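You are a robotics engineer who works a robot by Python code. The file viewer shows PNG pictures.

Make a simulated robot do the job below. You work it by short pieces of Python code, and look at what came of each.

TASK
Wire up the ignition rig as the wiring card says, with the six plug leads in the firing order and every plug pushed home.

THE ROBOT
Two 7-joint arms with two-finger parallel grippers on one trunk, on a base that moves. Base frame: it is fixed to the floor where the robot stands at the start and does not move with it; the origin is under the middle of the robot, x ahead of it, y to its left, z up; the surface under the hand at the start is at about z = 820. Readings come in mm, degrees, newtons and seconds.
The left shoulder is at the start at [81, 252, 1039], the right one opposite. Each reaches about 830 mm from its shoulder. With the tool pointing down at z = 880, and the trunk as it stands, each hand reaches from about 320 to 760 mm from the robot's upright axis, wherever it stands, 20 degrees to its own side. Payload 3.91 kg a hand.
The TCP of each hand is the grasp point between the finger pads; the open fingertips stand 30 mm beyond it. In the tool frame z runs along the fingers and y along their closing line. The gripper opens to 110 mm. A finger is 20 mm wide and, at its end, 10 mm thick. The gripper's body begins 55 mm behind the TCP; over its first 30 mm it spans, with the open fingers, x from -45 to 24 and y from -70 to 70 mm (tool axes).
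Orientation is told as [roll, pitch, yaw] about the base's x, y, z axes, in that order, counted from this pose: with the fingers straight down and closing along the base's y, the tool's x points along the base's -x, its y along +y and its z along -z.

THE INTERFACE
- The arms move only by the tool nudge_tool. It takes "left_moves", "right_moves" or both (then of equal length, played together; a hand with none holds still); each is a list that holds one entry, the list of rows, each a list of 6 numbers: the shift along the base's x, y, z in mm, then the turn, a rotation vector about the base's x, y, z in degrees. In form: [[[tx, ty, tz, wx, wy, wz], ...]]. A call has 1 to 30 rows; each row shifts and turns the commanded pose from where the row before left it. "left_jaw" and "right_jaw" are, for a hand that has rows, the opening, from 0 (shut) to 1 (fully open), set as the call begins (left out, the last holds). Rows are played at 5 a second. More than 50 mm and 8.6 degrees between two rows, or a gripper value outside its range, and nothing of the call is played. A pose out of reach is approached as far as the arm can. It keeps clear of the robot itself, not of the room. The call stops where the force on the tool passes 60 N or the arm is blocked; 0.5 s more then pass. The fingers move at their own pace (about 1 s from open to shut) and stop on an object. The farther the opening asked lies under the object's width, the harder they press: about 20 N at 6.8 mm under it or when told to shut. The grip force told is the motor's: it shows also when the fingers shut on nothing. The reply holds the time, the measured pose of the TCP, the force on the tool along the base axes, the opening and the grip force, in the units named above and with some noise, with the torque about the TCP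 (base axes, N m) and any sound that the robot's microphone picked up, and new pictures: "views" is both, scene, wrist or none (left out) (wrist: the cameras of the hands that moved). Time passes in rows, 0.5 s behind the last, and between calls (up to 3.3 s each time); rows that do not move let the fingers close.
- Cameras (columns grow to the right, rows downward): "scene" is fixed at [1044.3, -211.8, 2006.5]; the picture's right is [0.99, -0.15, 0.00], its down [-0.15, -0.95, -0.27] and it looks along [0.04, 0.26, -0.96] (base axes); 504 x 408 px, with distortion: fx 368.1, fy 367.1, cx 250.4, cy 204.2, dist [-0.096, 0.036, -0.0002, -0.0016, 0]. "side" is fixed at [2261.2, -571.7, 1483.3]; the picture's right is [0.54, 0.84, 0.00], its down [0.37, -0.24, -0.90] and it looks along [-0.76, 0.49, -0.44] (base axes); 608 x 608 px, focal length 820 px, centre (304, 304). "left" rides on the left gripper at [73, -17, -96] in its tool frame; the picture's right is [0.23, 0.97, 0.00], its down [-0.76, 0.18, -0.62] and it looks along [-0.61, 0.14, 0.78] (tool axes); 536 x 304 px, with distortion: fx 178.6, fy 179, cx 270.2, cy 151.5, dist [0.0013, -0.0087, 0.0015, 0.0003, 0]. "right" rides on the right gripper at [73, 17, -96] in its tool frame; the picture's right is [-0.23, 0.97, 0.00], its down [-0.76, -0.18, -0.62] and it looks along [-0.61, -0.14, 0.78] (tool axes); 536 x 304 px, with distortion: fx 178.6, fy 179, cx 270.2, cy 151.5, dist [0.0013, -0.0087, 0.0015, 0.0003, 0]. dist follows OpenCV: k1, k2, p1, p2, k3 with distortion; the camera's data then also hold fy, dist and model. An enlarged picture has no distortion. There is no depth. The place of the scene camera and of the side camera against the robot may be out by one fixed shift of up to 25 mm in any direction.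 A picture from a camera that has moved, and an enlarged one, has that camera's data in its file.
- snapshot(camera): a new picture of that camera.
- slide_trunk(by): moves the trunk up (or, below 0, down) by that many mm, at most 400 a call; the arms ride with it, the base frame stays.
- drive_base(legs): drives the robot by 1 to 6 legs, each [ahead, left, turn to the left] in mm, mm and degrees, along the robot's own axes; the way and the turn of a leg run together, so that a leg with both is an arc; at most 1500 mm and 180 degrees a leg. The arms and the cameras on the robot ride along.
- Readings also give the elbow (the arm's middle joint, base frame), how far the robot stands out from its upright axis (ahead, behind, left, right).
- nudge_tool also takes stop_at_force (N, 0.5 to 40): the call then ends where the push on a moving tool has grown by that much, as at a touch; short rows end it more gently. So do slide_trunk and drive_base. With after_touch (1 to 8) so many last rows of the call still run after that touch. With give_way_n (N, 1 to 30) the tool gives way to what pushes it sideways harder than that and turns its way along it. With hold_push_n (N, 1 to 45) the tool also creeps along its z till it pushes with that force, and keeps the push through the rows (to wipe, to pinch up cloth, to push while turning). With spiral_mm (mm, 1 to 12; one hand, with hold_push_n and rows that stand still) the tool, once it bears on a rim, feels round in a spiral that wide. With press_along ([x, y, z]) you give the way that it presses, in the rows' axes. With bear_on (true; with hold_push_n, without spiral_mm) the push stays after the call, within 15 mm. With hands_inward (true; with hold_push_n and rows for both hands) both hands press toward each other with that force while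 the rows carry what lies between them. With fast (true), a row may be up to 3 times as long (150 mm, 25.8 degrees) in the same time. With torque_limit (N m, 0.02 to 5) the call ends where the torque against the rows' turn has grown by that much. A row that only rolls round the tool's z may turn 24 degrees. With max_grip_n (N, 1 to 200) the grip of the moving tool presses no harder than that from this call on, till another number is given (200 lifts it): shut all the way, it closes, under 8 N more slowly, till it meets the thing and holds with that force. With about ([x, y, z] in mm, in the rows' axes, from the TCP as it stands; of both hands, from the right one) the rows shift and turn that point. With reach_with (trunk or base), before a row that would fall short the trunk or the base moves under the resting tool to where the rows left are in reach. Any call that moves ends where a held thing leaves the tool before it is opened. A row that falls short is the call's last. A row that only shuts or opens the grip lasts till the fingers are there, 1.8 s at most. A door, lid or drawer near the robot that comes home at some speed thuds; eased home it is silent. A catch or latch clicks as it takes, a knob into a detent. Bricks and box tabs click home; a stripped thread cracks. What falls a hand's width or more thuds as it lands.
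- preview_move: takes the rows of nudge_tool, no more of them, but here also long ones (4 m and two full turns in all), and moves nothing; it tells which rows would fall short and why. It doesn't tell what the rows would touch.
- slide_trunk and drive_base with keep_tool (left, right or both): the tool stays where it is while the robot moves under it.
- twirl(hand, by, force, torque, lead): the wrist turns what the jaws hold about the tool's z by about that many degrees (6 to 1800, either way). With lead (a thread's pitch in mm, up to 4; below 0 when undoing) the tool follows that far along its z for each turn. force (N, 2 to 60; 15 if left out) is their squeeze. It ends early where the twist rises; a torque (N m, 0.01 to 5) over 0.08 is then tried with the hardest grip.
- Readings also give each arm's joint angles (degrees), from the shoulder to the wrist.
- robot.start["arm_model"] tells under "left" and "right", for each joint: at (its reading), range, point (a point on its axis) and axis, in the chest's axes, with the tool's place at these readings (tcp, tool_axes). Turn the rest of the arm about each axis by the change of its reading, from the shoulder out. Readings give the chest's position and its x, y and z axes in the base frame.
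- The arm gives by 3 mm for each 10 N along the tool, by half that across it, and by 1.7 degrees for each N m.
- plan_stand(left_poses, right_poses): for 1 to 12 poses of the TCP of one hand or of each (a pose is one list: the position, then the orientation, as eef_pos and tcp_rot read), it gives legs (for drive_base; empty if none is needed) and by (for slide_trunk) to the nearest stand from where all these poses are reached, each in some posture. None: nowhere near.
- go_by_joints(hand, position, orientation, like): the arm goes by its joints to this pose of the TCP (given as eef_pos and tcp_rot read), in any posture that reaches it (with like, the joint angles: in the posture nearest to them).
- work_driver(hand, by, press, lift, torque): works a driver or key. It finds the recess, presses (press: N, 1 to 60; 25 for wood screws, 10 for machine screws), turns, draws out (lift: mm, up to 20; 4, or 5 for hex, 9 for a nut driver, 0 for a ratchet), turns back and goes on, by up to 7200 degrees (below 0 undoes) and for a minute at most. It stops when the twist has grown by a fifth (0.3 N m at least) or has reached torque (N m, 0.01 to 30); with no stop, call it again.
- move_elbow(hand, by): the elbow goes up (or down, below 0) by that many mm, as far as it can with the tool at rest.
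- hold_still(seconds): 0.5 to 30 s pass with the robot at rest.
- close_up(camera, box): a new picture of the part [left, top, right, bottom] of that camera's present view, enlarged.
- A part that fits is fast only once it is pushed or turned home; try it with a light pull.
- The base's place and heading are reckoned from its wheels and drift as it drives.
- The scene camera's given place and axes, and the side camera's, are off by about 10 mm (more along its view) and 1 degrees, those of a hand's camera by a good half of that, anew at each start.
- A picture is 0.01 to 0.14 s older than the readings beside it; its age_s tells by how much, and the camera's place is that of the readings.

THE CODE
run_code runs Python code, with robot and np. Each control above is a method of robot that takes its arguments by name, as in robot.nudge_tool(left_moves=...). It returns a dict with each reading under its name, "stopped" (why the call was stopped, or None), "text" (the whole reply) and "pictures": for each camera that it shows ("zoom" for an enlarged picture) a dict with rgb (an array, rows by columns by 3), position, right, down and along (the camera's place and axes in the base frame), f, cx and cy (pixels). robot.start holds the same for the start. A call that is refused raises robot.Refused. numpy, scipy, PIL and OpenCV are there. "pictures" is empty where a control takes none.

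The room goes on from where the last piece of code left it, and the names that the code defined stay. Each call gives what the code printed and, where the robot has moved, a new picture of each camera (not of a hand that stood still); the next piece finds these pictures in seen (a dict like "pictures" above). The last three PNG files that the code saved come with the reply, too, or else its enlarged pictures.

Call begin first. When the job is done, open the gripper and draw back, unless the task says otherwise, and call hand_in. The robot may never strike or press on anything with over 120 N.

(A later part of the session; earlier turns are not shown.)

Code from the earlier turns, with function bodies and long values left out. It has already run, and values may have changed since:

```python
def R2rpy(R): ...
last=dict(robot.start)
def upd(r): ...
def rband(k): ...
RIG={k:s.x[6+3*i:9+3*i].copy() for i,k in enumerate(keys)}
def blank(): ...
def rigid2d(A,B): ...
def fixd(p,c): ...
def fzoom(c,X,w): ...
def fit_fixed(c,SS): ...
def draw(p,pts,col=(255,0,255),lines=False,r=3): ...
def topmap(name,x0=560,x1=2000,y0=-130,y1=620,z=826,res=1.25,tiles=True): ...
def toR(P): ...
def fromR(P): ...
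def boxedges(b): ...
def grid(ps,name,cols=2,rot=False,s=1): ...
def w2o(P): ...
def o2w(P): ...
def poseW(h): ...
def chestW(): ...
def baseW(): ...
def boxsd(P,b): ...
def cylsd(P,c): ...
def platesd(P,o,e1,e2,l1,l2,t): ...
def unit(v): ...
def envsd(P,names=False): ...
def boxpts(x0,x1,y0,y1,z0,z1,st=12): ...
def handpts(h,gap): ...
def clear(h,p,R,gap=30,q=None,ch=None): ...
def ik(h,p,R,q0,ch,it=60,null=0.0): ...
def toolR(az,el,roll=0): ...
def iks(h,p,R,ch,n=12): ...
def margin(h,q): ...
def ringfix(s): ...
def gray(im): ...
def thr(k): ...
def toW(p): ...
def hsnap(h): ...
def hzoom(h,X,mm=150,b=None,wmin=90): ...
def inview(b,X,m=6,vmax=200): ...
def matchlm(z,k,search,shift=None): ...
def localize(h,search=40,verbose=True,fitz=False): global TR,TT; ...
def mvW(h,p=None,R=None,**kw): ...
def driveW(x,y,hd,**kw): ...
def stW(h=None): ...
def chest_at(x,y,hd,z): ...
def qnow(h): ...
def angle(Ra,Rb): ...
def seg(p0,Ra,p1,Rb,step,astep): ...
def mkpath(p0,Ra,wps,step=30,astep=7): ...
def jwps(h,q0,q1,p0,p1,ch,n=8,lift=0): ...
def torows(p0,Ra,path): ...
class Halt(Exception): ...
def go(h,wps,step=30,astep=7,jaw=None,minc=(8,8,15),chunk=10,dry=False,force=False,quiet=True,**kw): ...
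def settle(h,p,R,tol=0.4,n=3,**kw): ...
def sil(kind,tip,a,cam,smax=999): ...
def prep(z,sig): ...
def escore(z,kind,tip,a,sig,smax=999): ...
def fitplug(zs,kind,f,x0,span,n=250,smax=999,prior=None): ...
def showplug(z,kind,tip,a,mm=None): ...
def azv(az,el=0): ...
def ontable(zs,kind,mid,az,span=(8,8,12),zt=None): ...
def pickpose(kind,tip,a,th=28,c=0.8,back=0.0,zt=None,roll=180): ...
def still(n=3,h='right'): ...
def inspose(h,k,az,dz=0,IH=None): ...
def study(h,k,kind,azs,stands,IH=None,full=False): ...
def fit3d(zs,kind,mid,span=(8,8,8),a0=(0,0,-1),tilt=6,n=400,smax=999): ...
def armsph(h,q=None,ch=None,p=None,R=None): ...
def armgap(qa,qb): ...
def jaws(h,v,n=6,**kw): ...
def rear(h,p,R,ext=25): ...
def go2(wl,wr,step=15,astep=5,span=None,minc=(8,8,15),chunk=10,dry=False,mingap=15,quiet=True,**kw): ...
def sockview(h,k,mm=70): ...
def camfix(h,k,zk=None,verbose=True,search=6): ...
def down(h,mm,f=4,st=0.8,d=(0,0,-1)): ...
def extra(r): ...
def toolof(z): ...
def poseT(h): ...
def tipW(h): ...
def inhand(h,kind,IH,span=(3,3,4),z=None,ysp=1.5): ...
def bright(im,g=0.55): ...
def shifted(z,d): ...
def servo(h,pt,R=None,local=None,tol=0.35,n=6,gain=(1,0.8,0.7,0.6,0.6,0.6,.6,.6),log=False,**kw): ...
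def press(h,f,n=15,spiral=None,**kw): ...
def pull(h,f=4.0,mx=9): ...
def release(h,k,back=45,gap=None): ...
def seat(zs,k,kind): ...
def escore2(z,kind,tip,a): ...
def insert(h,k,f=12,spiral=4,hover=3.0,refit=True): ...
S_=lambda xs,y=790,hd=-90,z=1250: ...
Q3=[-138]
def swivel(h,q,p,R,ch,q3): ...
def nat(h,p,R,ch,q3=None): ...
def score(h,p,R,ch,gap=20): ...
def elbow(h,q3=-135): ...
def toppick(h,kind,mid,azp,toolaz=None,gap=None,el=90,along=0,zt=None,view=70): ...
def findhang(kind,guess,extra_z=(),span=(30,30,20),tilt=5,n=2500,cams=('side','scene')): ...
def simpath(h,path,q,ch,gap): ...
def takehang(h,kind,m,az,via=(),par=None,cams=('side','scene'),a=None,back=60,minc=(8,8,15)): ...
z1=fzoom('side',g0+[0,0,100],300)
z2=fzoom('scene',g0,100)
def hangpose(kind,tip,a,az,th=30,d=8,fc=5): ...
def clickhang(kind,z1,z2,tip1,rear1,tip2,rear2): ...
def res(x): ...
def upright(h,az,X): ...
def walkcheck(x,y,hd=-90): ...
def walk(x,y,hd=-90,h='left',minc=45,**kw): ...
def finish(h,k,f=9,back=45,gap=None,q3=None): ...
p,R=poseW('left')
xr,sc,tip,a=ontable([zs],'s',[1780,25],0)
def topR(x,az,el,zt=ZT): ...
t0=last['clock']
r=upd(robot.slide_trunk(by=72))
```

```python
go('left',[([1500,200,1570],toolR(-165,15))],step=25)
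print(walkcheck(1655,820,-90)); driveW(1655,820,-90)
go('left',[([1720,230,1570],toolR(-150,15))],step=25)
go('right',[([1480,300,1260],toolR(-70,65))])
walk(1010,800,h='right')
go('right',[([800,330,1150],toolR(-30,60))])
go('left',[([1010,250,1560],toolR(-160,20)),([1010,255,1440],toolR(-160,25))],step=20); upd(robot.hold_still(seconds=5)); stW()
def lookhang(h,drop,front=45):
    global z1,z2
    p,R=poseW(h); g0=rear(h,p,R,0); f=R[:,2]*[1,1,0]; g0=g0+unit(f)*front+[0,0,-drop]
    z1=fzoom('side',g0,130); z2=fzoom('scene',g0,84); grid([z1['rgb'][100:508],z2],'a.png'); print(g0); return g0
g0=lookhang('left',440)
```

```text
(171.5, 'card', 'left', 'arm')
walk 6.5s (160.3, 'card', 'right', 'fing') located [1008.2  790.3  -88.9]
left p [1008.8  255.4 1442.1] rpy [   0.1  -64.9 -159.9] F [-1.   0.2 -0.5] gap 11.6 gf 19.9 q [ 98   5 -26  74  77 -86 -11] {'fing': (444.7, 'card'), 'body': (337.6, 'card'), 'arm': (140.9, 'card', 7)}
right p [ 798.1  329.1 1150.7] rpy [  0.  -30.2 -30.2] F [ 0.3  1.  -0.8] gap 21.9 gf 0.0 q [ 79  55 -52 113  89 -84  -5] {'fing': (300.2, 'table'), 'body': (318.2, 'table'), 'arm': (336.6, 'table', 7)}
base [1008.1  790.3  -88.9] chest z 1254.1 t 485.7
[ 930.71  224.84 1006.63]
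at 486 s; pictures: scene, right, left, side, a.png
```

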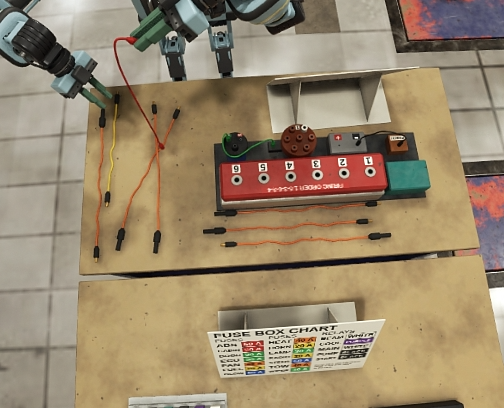

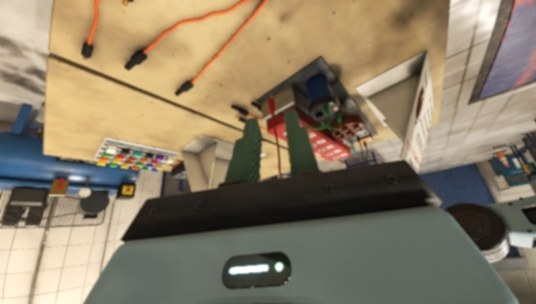

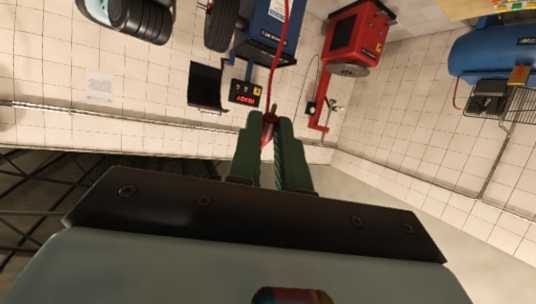

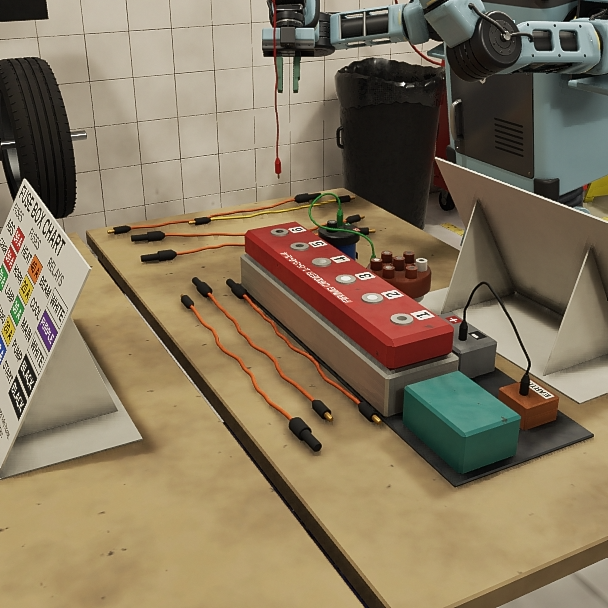

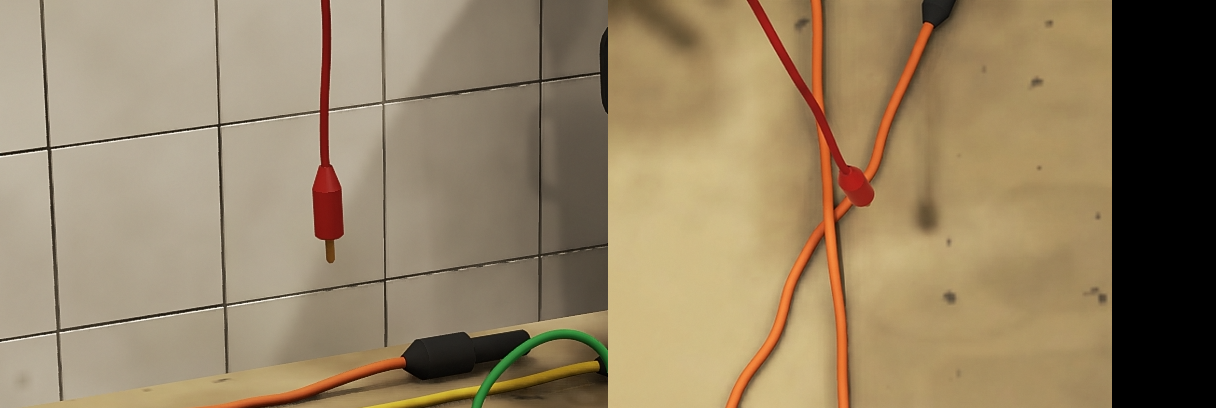

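```python
def autohang(kind,g0,span=(25,25,20),n=4000):
    zs=[z1,z2]; best=None
    m,t,a,sc=fit3d(zs,kind,g0,span,n=n,tilt=12)
    m,t,a,sc=fit3d(zs,kind,m,(3,3,3),a0=a,n=300,tilt=10); print('hang',m,a,'sc %.2f'%sc)
    if sc<0.65: grid([showplug(z,kind,t,a) for z in zs],'a.png'); raise Halt('hanging plug not found')
    return m,t,a
m,t,a=autohang('s',g0)
takehang('right','s',m,-20,a=a)
go2([([1090,255,1300],toolR(-165,30)),([1090,250,1130],toolR(-170,35)),([1030,238,1050],toolR(-170,30))],[([880,250,1200],toolR(-15,62)),([900,250,1370],toolR(-10,65)),([910,245,1410],toolR(-10,65))],span=420,step=22,quiet=False)
jaws('left',0.45,n=4)
p,R=poseW('left'); go('left',[(p+[70,15,30],None),([1120,270,1120],toolR(-160,55))],step=20); upd(robot.hold_still(seconds=5)); stW()
g0=lookhang('right',420,50)
```

```text
hang [ 926.34  238.43 1000.43] [ 0.03  0.01 -1.  ] sc 0.83
hang [931.61 234.06 998.84] [ 0.04  0.01 -1.  ] sc 0.64
  offset in fingers [-0.36 -1.75  0.43] sc 0.70
gap 11.9 in hand (array([ 9.72, -0.46, 50.41]), array([0.5 , 0.01, 0.86])) sc 0.62
plan2 22 ik True {'left': [56, 11, -30, 79, 77, -74, -48], 'right': [121, 11, -55, 44, 95, -112, -35]} lim 3 {'fing': (111.9, 'red', 'left', 21), 'body': (50.5, 'Pc1', 'left', 21), 'arm': (-34.6, 'card', 3, 'left', 21)} gap (141, 0, 0, 11) span 386 every row is in reach
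Traceback (most recent call last):
  File "code78", line 10, in <module>
    go2([([1090,255,1300],toolR(-165,30)),([1090,250,1130],toolR(-170,35)),([1030,238,1050],toolR(-170,30))],[([880,250,1200],toolR(-15,62)),([900,250,1370],toolR(-10,65)),([910,245,1410],toolR(-10,65))],span=420,step=22,quiet=False)
    ~~~^^^^^^^^^^^^^^^^^^^^^^^^^^^^^^^^^^^^^^^^^^^^^^^^^^^^^^^^^^^^^^^^^^^^^^^^^^^^^^^^^^^^^^^^^^^^^^^^^^^^^^^^^^^^^^^^^^^^^^^^^^^^^^^^^^^^^^^^^^^^^^^^^^^^^^^^^^^^^^^^^^^^^^^^^^^^^^^^^^^^^^^^^^^^^^^^^^^^^^^^^^^^^^^^^^^^^^^^^^^^^^^^^^
  File "code47", line 34, in go2
    if bad: raise Halt('refused')
            ^^^^^^^^^^^^^^^^^^^^^
Halt: refused
at 493 s; pictures: scene, right, side, a.png
```

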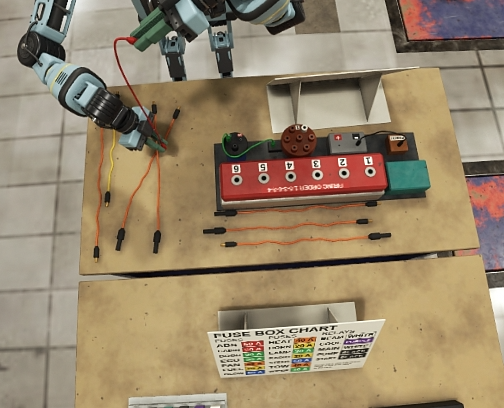

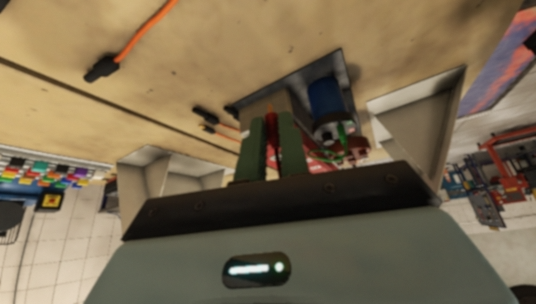

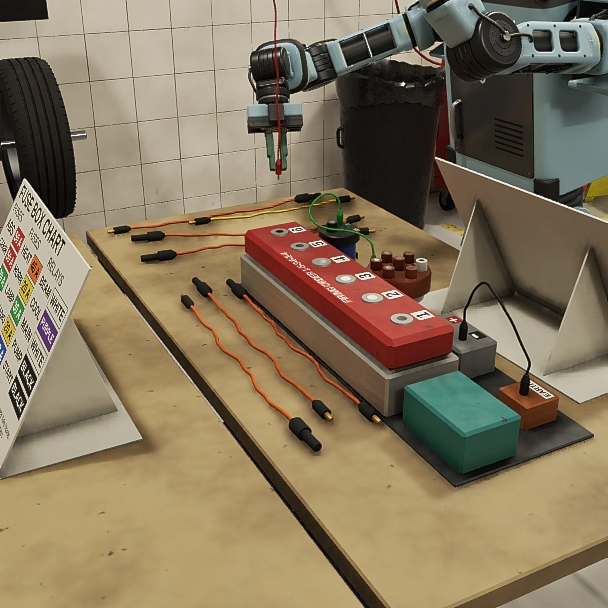

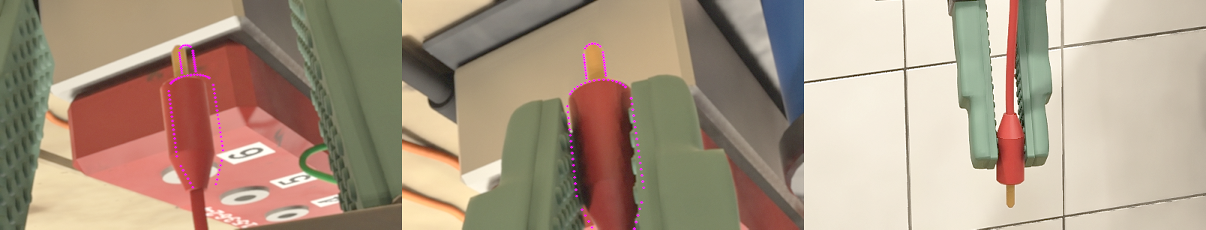

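```python
go2([([1060,255,1280],toolR(-160,45))],[([870,250,1180],toolR(-15,62))],span=420,step=22)
elbow('left',-110)
go2([([1060,250,1150],toolR(-160,52)),([1020,245,1070],toolR(-160,52))],[([880,250,1350],toolR(-10,63)),([900,245,1410],toolR(-10,63))],span=420,step=22,quiet=False)
jaws('left',0.45,n=4)
p,R=poseW('left'); go('left',[(p+[70,20,50],None)],step=20); upd(robot.hold_still(seconds=8)); stW()
g0=lookhang('right',420,50)
```

```text
plan2 13 ik True {'left': [115, 20, -119, 84, 124, -33, -25], 'right': [119, 14, -54, 46, 96, -111, -35]} lim 4 {'fing': (123.8, 'red', 'left', 12), 'body': (112.9, 'card', 'left', 10), 'arm': (118.5, 'card', 2, 'left', 12)} gap (127, 0, 0, 2) span 367 every row is in reach
left p [1089.3  264.4 1119.6] rpy [   0.1  -37.9 -160. ] F [ 0.1 -0.6 -0.4] gap 49.5 gf 0.1 q [ 122   32 -118   94  125  -38  -26] {'fing': (132.9, 'Pc1'), 'body': (77.9, 'card'), 'arm': (143.9, 'card', 2)}
right p [ 897.5  246.8 1408.2] rpy [  0.2 -26.9 -10.1] F [ 0.1 -0.8 -1. ] gap 11.8 gf 20.4 q [ 120   15  -57   48   99 -110  -34] {'fing': (463.0, 'Pc1'), 'body': (484.5, 'Pc1'), 'arm': (424.1, 'table', 10)}
base [1008.1  790.3  -88.9] chest z 1253.8 t 513.2
[963.22 234.79 983.67]
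at 513 s; pictures: scene, right, left, side, a.png
```

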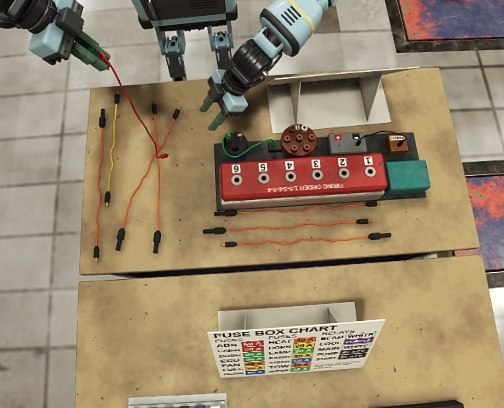

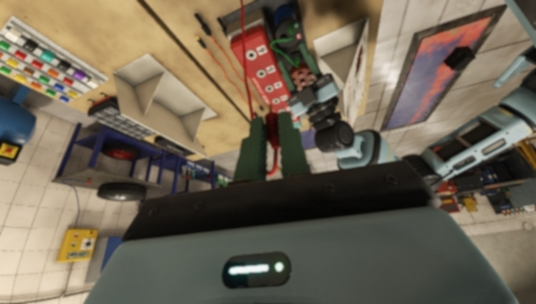

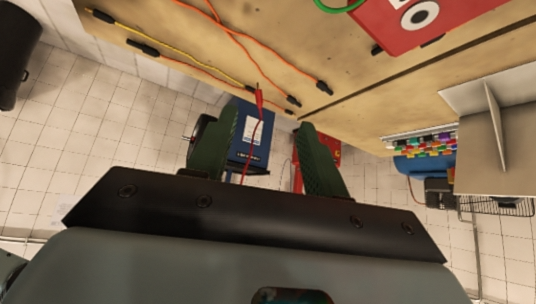

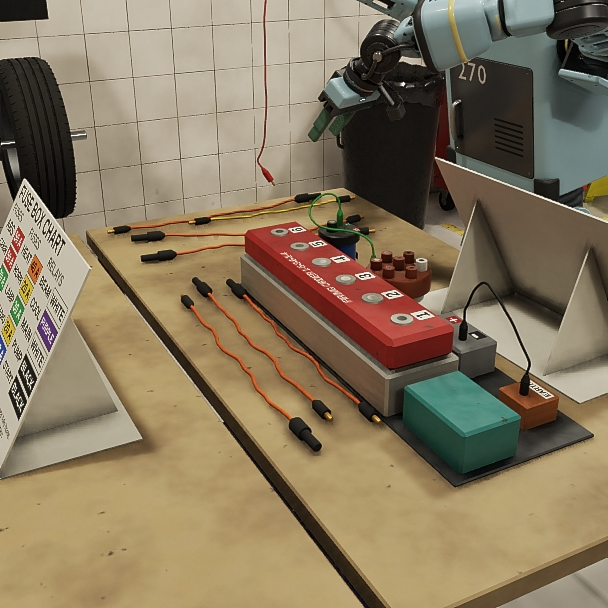

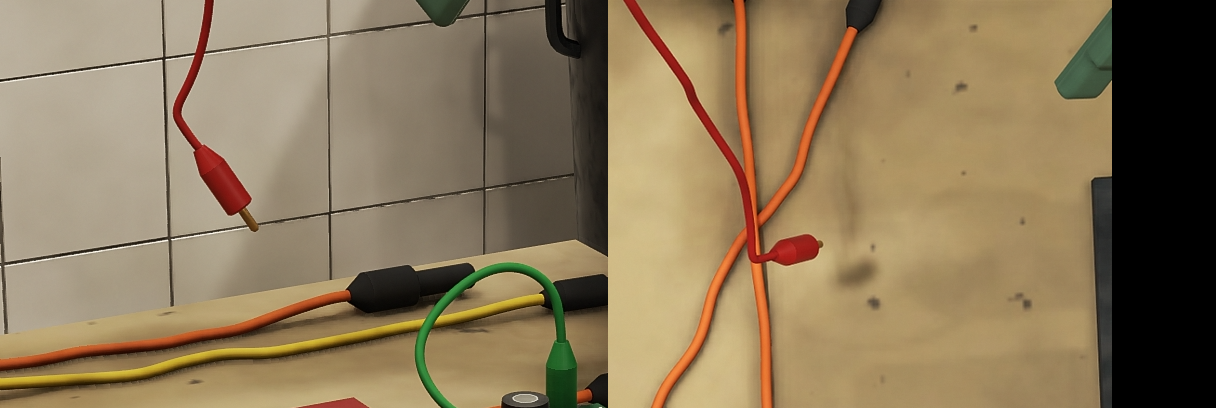

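```python
m,t,a,ims=clickhang('s',z1,z2,(257,230+100),(198,148+100),(823-608,243),(773-608,257)); print('lean az',np.degrees(np.arctan2(a[1],a[0])),np.degrees(np.arccos(-a[2])))
go('right',[([915,275,1410],toolR(-60,60)),([950,290,1410],toolR(-120,58))],astep=4,quiet=False); upd(robot.hold_still(seconds=10)); stW('right')
g0=lookhang('right',410,35)
```

```text
hang [930.35 213.32 985.69] [ 0.35  0.45 -0.82] sc 0.94 len 44.0
lean az 51.898296612218026 34.99366708624407
plan right 29 ik True [ 135    8  -84   68   85 -113   86] lim 2 q6 102 {'fing': (433.4, 'card', 28), 'body': (402.1, 'card', 28), 'arm': (196.8, 'other arm', 0, 28)} every row is in reach
right p [ 949.6  289.3 1411.3] rpy [  -0.3  -32.2 -119.4] F [ 0.5  0.  -0.6] gap 11.8 gf 20.6 q [ 141    8  -95   68   95 -106   85] {'fing': (434.8, 'card'), 'body': (403.2, 'card'), 'arm': (451.2, 'table', 10)}
base [1008.1  790.3  -88.9] chest z 1255.0 t 531.3
[923.   244.48 998.35]
at 531 s; pictures: scene, right, side, a.png
```

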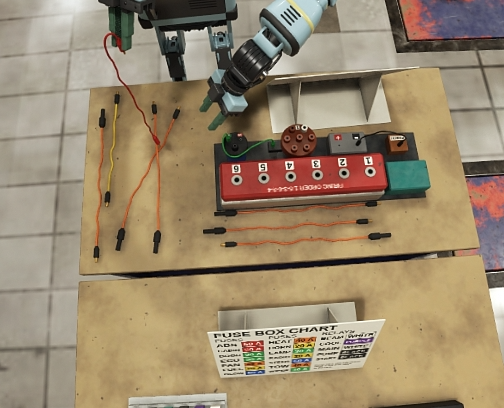

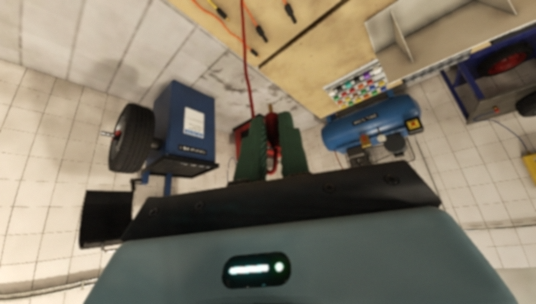

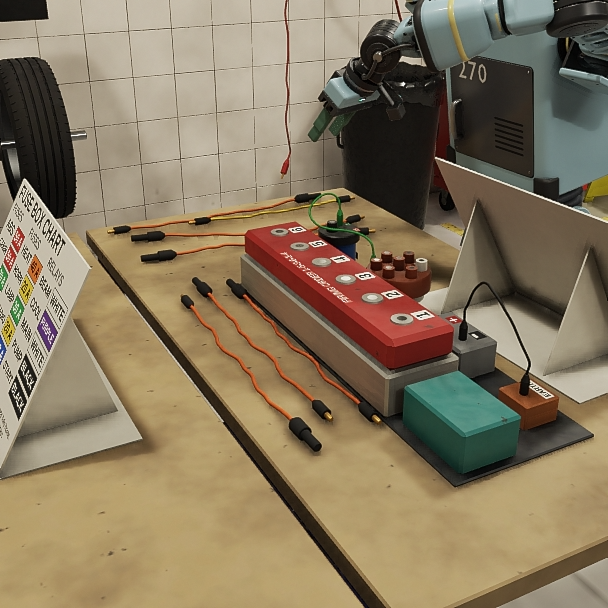

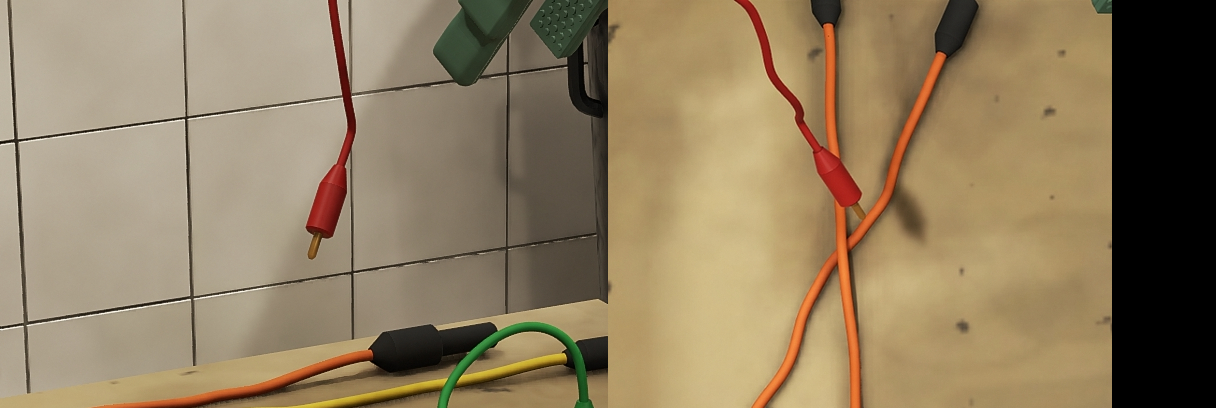

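```python
m,t,a,ims=clickhang('s',z1,z2,(312,258+100),(341,166+100),(863-608,218),(820-608,150)); print('lean az',np.degrees(np.arctan2(a[1],a[0])),np.degrees(np.arccos(-a[2])))
ch=chestW()
for az in(-60,-80,-100,-120):
    pg,Rg,IH=hangpose('s',t,a,az,24,7.5,5); print(az,np.round(R2rpy(Rg)),score('left',pg,Rg,ch))
takehang('left','s',m,-95,par=(24,7.5,5),a=a,via=[([1030,350,1130],toolR(-115,50))]); stW()
```

```text
hang [909.58 262.32 989.96] [ 0.31 -0.51 -0.8 ] sc 0.87 len 43.6
lean az -58.66336743856021 36.46235144550052
-60 [  2. -60. -61.] (-99, None, None)
-80 [ 23. -56. -96.] (47, array([  83.,  -17., -100.,   68.,   21., -100.,   94.]), (130.9, 'card', 7))
-100 [  35.  -47. -121.] (95, array([ 84., -11., -99.,  77.,  22., -95.,  76.]), (102.4, 'card', 7))
-120 [  40.  -36. -141.] (96, array([  89.,   -7., -101.,   83.,   29.,  -87.,   60.]), (95.9, 'card', 7))
hang [909.51 267.84 989.59] [ 0.3  -0.5  -0.81] sc 0.83
  offset in fingers [ 0.15 -0.56  0.57] sc 0.94
gap 12.0 in hand (array([ 7.05,  0.34, 50.93]), array([0.4 , 0.  , 0.91])) sc 0.82
left p [ 905.6  291.7 1003.5] rpy [  31.4  -49.4 -114.5] F [-0.4 -0.2  0.3] gap 12.0 gf 20.2 q [  96  -15 -112   77   38  -91   92] {'fing': (154.3, 'table'), 'body': (140.9, 'table'), 'arm': (141.2, 'card', 7)}
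right p [ 950.6  290.1 1411.6] rpy [  -0.3  -32.1 -119.8] F [-0.1  0.6 -0.5] gap 11.8 gf 19.8 q [ 142    7  -96   68   96 -105   85] {'fing': (434.1, 'card'), 'body': (402.8, 'card'), 'arm': (450.0, 'table', 10)}
base [1008.1  790.3  -88.9] chest z 1253.8 t 540.9
at 541 s; pictures: scene, left, side, a.png
```

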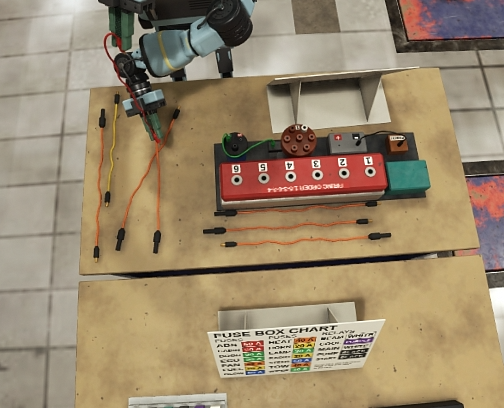

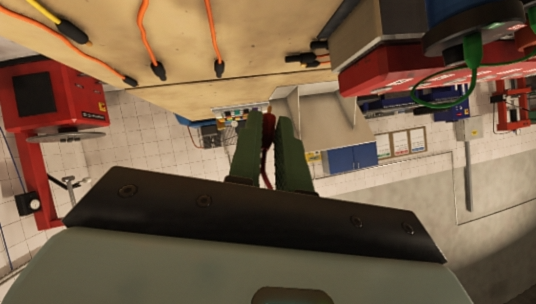

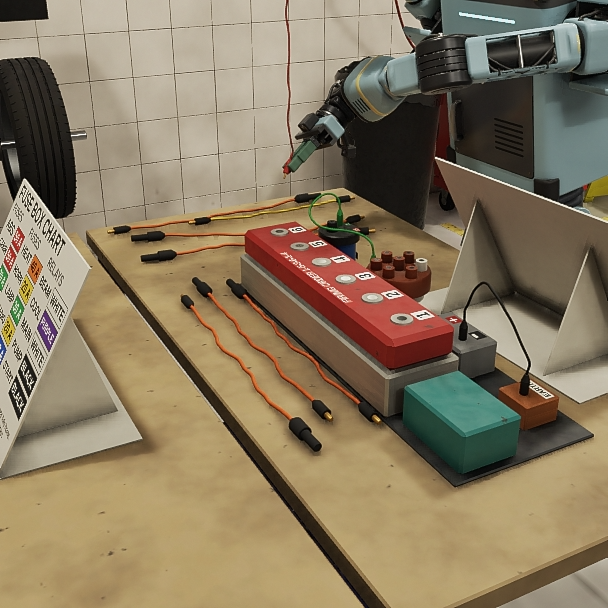

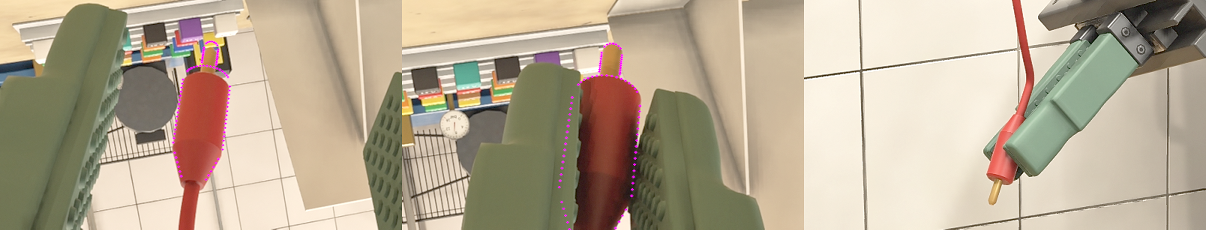

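```python
go2([([1010,270,1110],toolR(-135,60)),upright('left',-175,[1170,235,1140])],[([880,300,1370],toolR(-70,60)),upright('right',-45,[860,270,1150])],span=400,step=22,quiet=False)
elbow('left',-130)
walk(1340,782); stW()
for az in(-180,-190): 
    Q3[0]=-138; p,R=inspose('left','sp',az,-12); print(az,score('left',p,R,chestW()),clear('left',p,R,20))
for az in(-100,-85,-70): 
    p,R=inspose('right','c15',az,-12); print(az,score('right',p,R,chestW()),clear('right',p,R,20))
blank()
```

```text
plan2 20 ik True {'left': [109, 34, -85, 73, 111, -85, -45], 'right': [114, 48, -89, 105, 94, -69, 15]} lim 12 {'fing': (148.0, 'Pc1', 'left', 12), 'body': (117.3, 'card', 'left', 15), 'arm': (128.8, 'card', 7, 'left', 2)} gap (130, 7, 0, 7) span 394 every row is in reach
walk 4.0s (139.8, 'card', 'left', 'fing') located [1343.   785.2  -89.7]
left p [1509.6  226.7 1189.1] rpy [  -0.1  -24.2 -176. ] F [ 0.3 -0.1 -0.3] gap 12.0 gf 19.8 q [ 132   27 -129   72  146  -67  -60] {'fing': (150.0, 'card'), 'body': (155.7, 'card'), 'arm': (223.7, 'card', 0)}
right p [1176.   279.4 1197.7] rpy [ -0.3 -30.2 -45.9] F [ 0.3 -0.3 -0.1] gap 11.8 gf 19.9 q [114  48 -90 105  94 -69  15] {'fing': (137.9, 'card'), 'body': (145.4, 'card'), 'arm': (221.2, 'card', 0)}
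base [1343.   785.2  -89.7] chest z 1255.9 t 551.8
-180 (32, array([ 108.,   21., -138.,   73.,  145.,  -40.,  -72.]), (31.6, 'card', 2)) {'fing': (5.7, 'supply'), 'body': (13.7, 'red'), 'arm': (74.2, 'red', 0)}
-190 (38, array([ 106.,   19., -138.,   67.,  149.,  -46.,  -85.]), (37.5, 'card', 3)) {'fing': (5.7, 'supply'), 'body': (11.0, 'red'), 'arm': (67.6, 'red', 0)}
-100 (48, array([ 119.,   26., -138.,  110.,   57.,  -52.,  110.]), (48.2, 'card', 1)) {'fing': (5.2, 'coil'), 'body': (9.9, 'Pc1'), 'arm': (48.2, 'card', 1)}
-85 (74, array([ 119.,   32., -138.,  111.,   52.,  -45.,   95.]), (75.5, 'card', 1)) {'fing': (5.2, 'coil'), 'body': (7.8, 'Pc1'), 'arm': (75.5, 'card', 1)}
-70 (80, array([ 118.,   37., -137.,  111.,   54.,  -37.,   75.]), (93.7, 'Pc1', 0)) {'fing': (5.0, 'ct'), 'body': (4.8, 'Pc1'), 'arm': (93.7, 'Pc1', 0)}
at 552 s; pictures: scene, right, left, side, z.png
```

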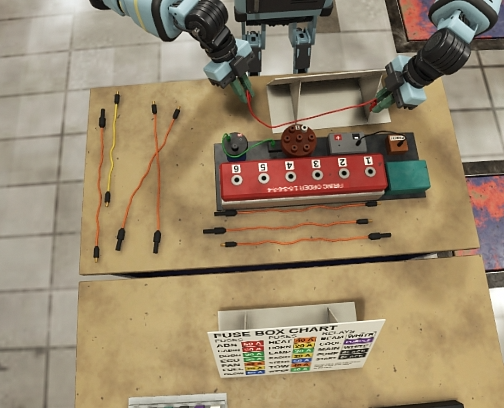

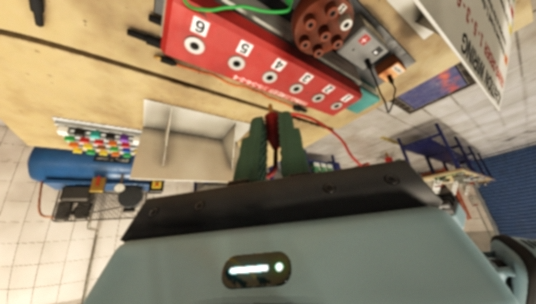

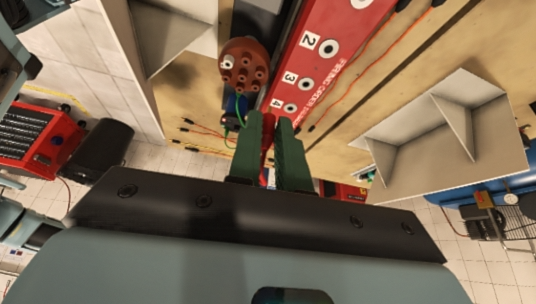

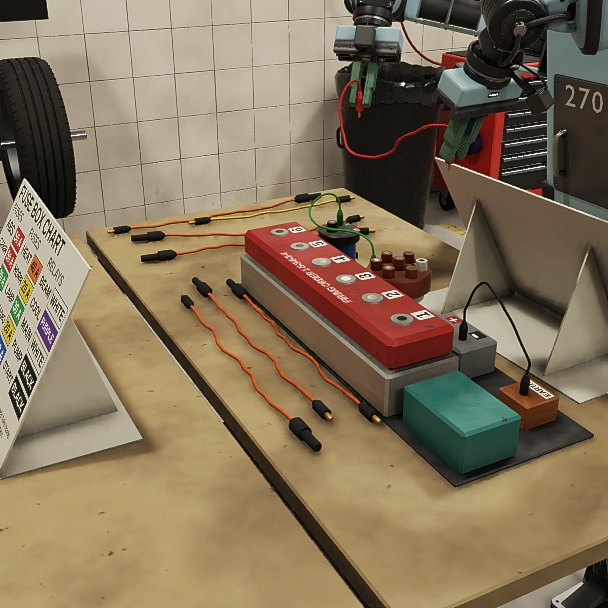

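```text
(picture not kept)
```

```python
go2([inspose('left','sp',-185,130)],[upright('right',-70,[1185,300,1070])],span=400)
elbow('left',-140)
go2([inspose('left','sp',-185,50)],[upright('right',-80,[1180,300,1020])],span=400,chunk=3)
elbow('left',-140)
go('left',[inspose('left','sp',-185,10)],step=8,chunk=3,minc=(4,8,18),stop_at_force=5); elbow('left',-140); stW()
grid([fzoom('side',[1480,240,960],200)['rgb'][100:508],hzoom('left',RIG['sp'],100)],'a.png')
```

```text
left p [1485.1  246.3  942.8] rpy [ -0.1 -23.7 175.2] F [ 0.1  0.  -0.6] gap 12.0 gf 19.6 q [ 108   22 -134   72  142  -45  -74] {'fing': (28.3, 'supply'), 'body': (33.9, 'red'), 'arm': (46.3, 'card', 2)}
right p [1178.6  317.6 1068. ] rpy [ -0.4 -30.1 -79.9] F [-0.2  0.5 -0.4] gap 11.8 gf 20.9 q [ 105   46 -100  121   61  -72   72] {'fing': (89.9, 'Pc1'), 'body': (36.5, 'card'), 'arm': (92.9, 'card', 0)}
base [1343.1  785.2  -89.7] chest z 1255.2 t 562.3
at 562 s; pictures: scene, right, left, side, a.png
```

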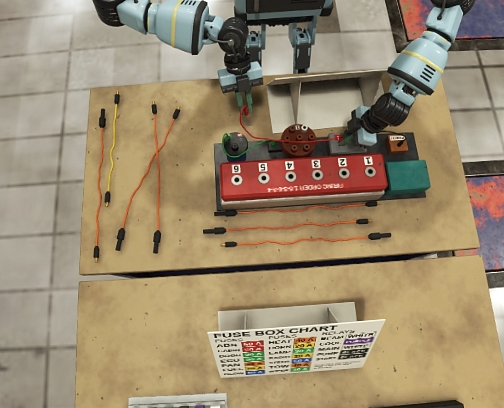

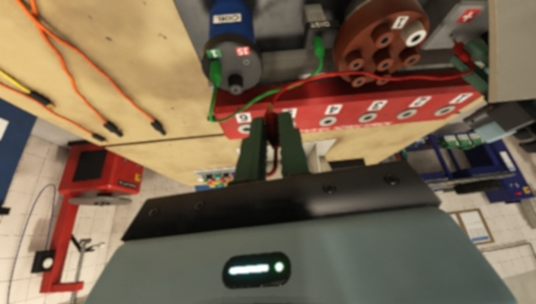

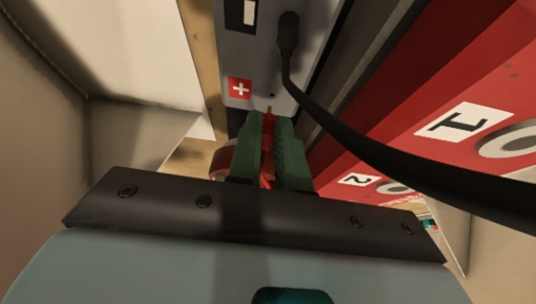

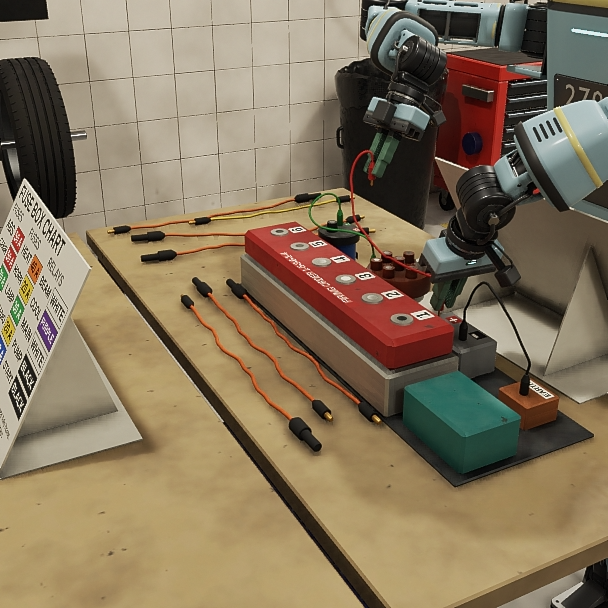

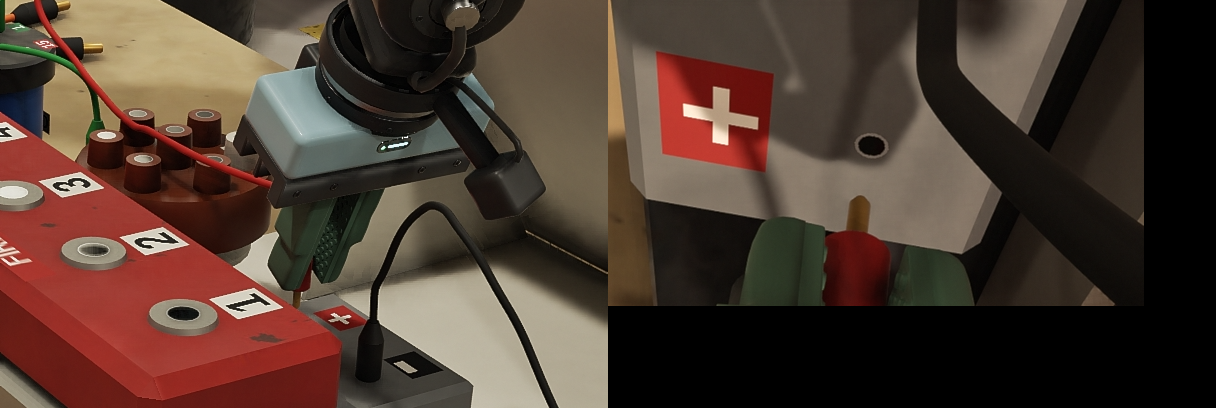

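```python
snapd,t=insert('left','sp'); stW('left')
if snapd and t[2]<-10:
    elbow('left',-140); im1=finish('left','sp',q3=-140)
    p,R=poseW('left'); go('left',[(p+[5,0,70],None),([1560,240,1200],None)],step=20); stW('left')
    grid([im1,fzoom('side',[1480,240,960],200)['rgb'][150:456,36:572]],'b.png')
```

```text
in hand [ 7.13  0.47 51.06] [0.4  0.   0.92] change [0.09 0.14 0.14] sc 0.70
camfix left ['sp', 'Lp', 'L1'] [2.06 1.21 0.23 0.03 0.15 0.05] res 0.08
aim err [ 0.64 -0.76 -0.87]
the left tool went since the first touch: [0.9, -0.3, -5.5] | heard: snap | stopped in row 15 (left hand): it sank and bears again, or is held from two sides; the commanded pose is now the measured one [-0.7, 0.6, -1.7] tip [ -0.56  -0.13 -11.64]
left p [1490.1  245.8  917.8] rpy [ -0.4 -25.6 174.6] F [-0.7  0.6 -1.7] gap 12.0 gf 19.6 q [ 102   25 -126   69  136  -48  -75] {'fing': (3.3, 'supply'), 'body': (7.3, 'red'), 'arm': (24.6, 'card', 3)}
base [1343.1  785.2  -89.7] chest z 1255.3 t 569.1
pull True [(0.0, -0.0), (-6.7, 0.9)]
pressed  [-1.0, 3.6, 7.4] -1.7
sp stands proud by 0.25 sc 0.59
left p [1561.3  239.  1198.5] rpy [ -0.3 -25.6 174.6] F [0.  0.4 0.5] gap 22.0 gf 0.0 q [ 126   36 -117   70  138  -79  -69] {'fing': (140.9, 'card'), 'body': (150.1, 'card'), 'arm': (221.7, 'card', 3)}
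base [1343.1  785.2  -89.7] chest z 1254.8 t 581.0
at 581 s; pictures: scene, left, side, a.png, b.png
```

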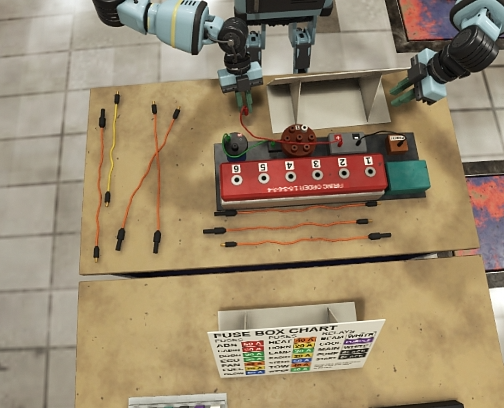

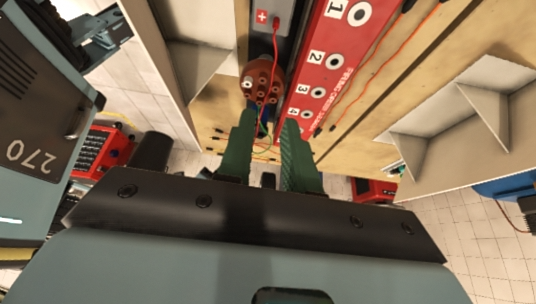

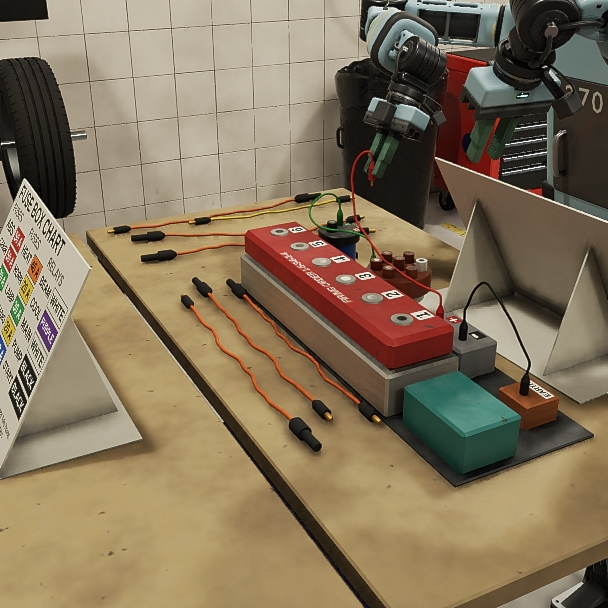

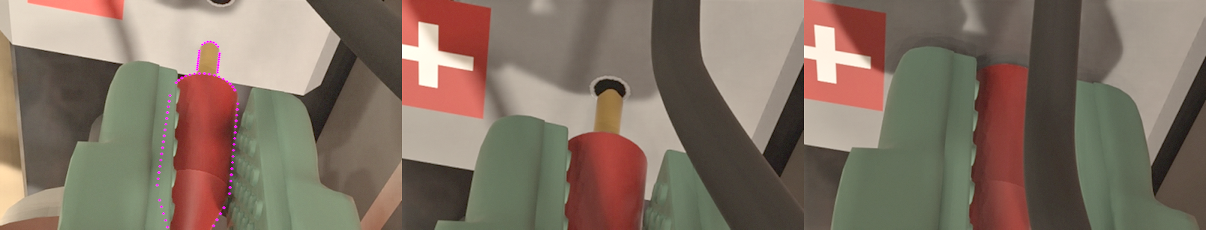

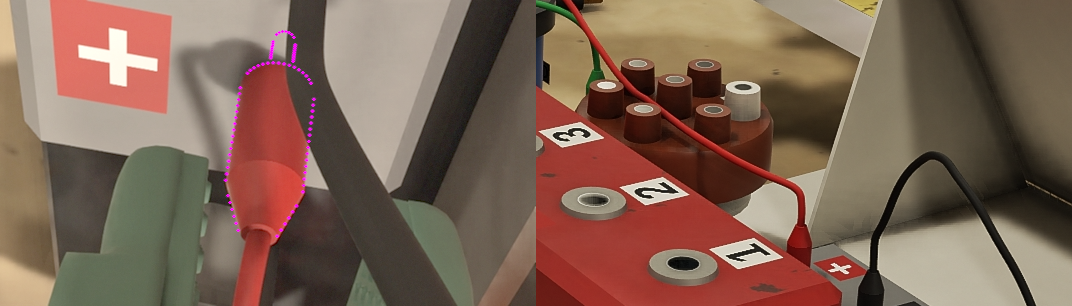

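```python
SPR=RIG['sp']+[0,0,33]
wr=[upright('right',-60,[1185,290,1155]),upright('right',-50,[1160,360,1120]),upright('right',-45,[1145,430,1020])]
print([round(np.linalg.norm(rear('right',*w,0)-SPR)) for w in wr])
go('right',wr[:1],step=10,stop_at_force=3); i1=fzoom('side',[1330,280,1020],260)
go('right',wr[1:],step=10,stop_at_force=3); stW('right')
grid([i1['rgb'][100:508],fzoom('scene',[1330,300,940],110)],'a.png')
```

```text
[407, 415, 404]
right p [1134.   440.1 1067.8] rpy [ -0.1 -30.3 -44.9] F [ 0.8 -0.7 -0.5] gap 11.8 gf 20.3 q [102  71 -97 142  72 -60  30] {'fing': (108.0, 'card'), 'body': (117.5, 'card'), 'arm': (187.4, 'card', 0)}
base [1343.1  785.2  -89.7] chest z 1255.2 t 596.8
at 597 s; pictures: scene, right, side, a.png
```

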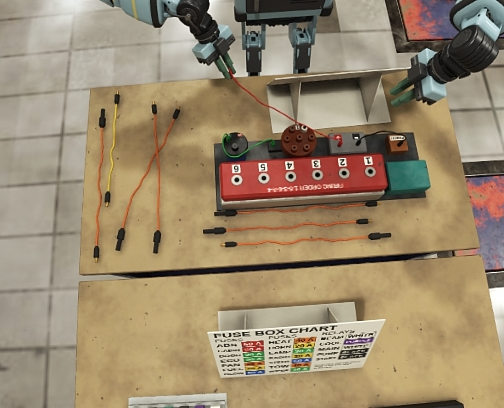

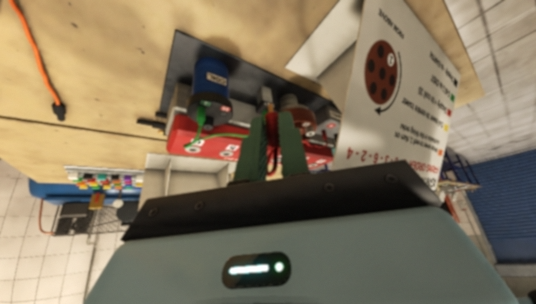

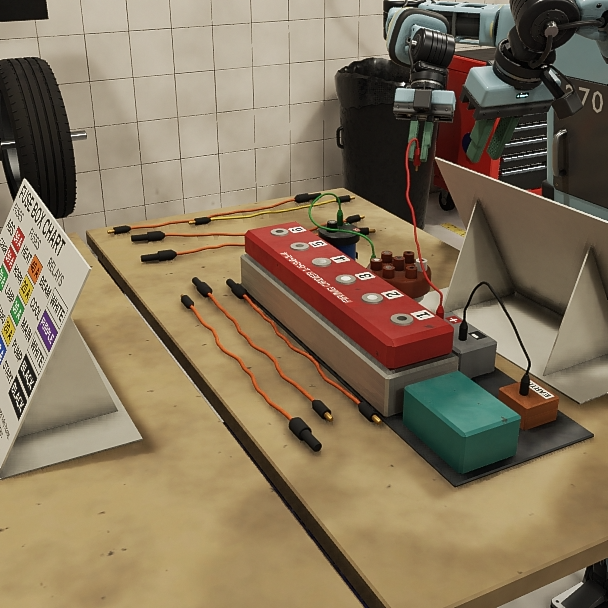

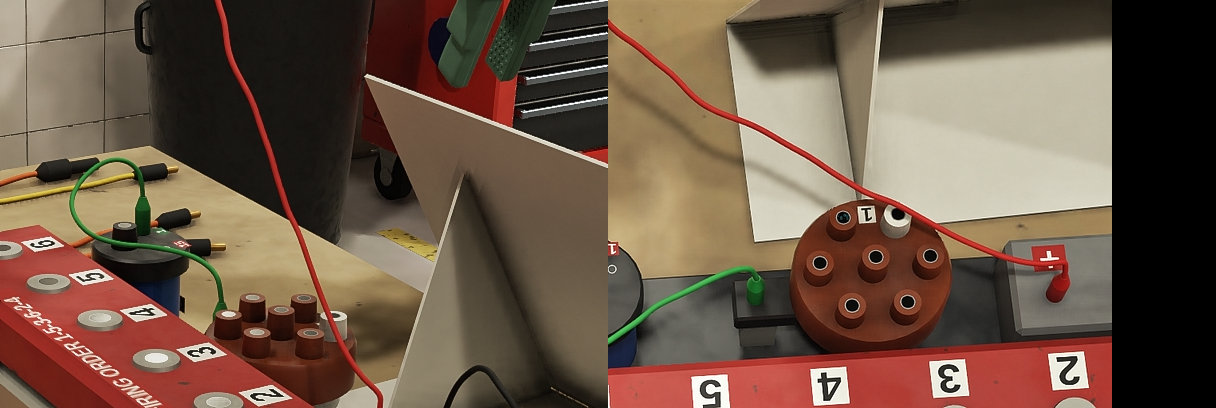

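```python
wr=[upright('right',-15,[1175,450,970]),upright('right',0,[1205,465,905]),upright('right',0,[1205,440,860])]
print([round(np.linalg.norm(rear('right',*w,0)-SPR)) for w in wr])
go('right',wr,step=10,stop_at_force=3,quiet=False); stW('right')
grid([fzoom('side',[1330,300,940],200)['rgb'][100:508],fzoom('scene',[1330,300,940],110)],'a.png')
```

```text
[374, 347, 330]
plan right 20 ik True [  86   55 -108  119   83  -41  -29] lim 3 q6 41 {'fing': (52.5, 'card', 15), 'body': (61.9, 'card', 17), 'arm': (103.9, 'card', 0, 19)} every row is in reach
right p [1188.4  440.3  908.5] rpy [  0.  -30.3  -0. ] F [-0.7 -0.3 -0.1] gap 11.8 gf 19.6 q [  86   55 -108  119   83  -42  -29] {'fing': (57.0, 'card'), 'body': (62.2, 'card'), 'arm': (103.4, 'card', 0)}
base [1343.1  785.2  -89.7] chest z 1254.2 t 604.8
at 605 s; pictures: scene, right, side, a.png
```

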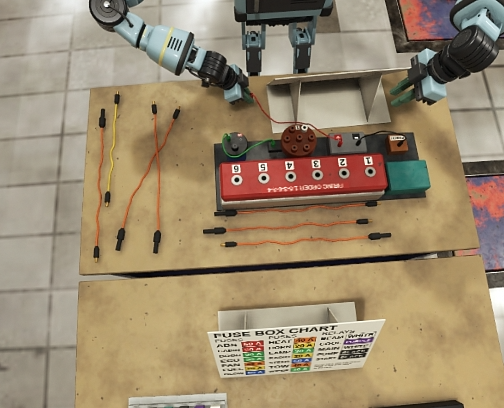

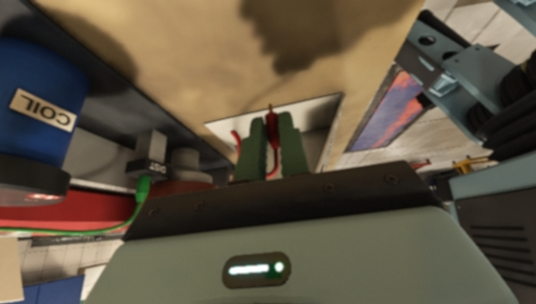

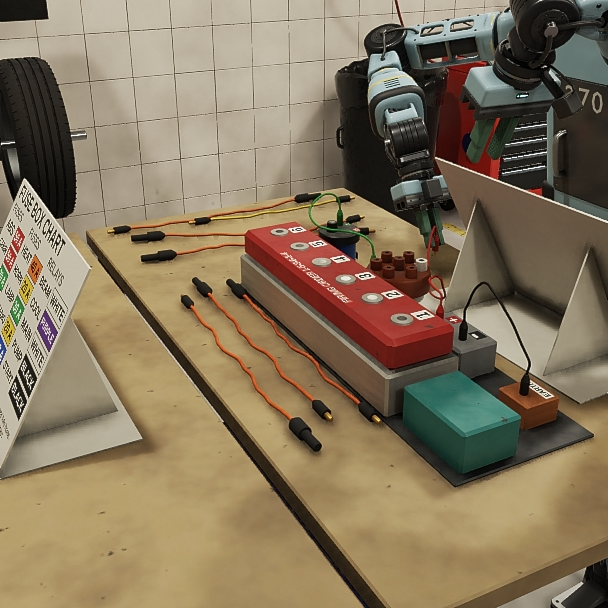

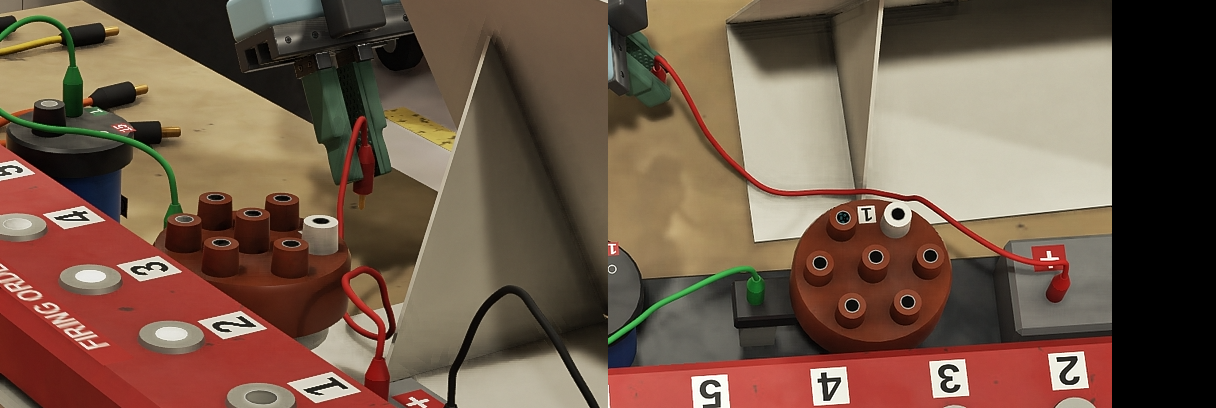

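```python
go('right',[upright('right',-45,[1190,375,900]),upright('right',-85,[1165,320,965]),inspose('right','c15',-88,30),inspose('right','c15',-88,9)],step=10,astep=5,stop_at_force=3,minc=(5,8,18),quiet=False)
snapd,t=insert('right','c15'); stW('right')
if snapd and t[2]<-10:
    im1=finish('right','c15')
    p,R=poseW('right'); go('right',[(p+[-10,35,60],None),([1080,380,1180],toolR(-70,65))],step=20); stW('right')
    grid([im1,fzoom('scene',[1260,270,940],110)['rgb'][50:356]],'b.png')
```

```text
plan right 26 ik True [ 86  45 -91 113  48 -74  73] lim 17 q6 41 {'fing': (16.2, 'Pc1', 25), 'body': (23.2, 'Pc1', 25), 'arm': (75.0, 'card', 0, 25)} every row is in reach
in hand [ 9.81  0.05 50.89] [0.5  0.01 0.87] change [0.1  0.51 0.49] sc 0.61
camfix right ['c15', 'Lc15', 'Lc1', 'L5', 't2', 'w5', 't4', 't6', 'L4', 'tc', 'Lt', 'w4', 'F0'] [ 2.08  0.88 -0.12  0.06  0.22 -0.03] res 0.04
aim err [ 0.01  0.15 -0.57]
the right tool went since the first touch: [-0.9, -3.0, -11.6] | heard: snap | stopped in row 15 (right hand): it sank and bears again, or is held from two sides; the commanded pose is now the measured one [0.3, 0.0, -3.0] tip [ -1.06  -2.3  -13.96]
right p [1156.9  286.7  964.8] rpy [  0.4 -31.3 -88. ] F [ 0.3  0.  -3. ] gap 11.8 gf 19.9 q [ 82  44 -90 112  44 -71  73] {'fing': (2.9, 'coil'), 'body': (11.3, 'Pc1'), 'arm': (70.9, 'card', 1)}
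base [1343.1  785.2  -89.7] chest z 1254.1 t 623.3
pull True [(-4.3, 0.1)]
pressed  [0.0, 2.0, 6.4] -0.1
c15 stands proud by 0.25 sc 0.72
right p [1079.2  379.4 1178.5] rpy [ -0.  -24.8 -69.9] F [-0.3  0.6 -0.3] gap 21.9 gf 0.1 q [103  66 -74 128  86 -86  42] {'fing': (173.6, 'card'), 'body': (180.4, 'card'), 'arm': (255.3, 'card', 0)}
base [1343.1  785.2  -89.7] chest z 1254.2 t 633.0
at 633 s; pictures: scene, right, side, a.png, b.png
```

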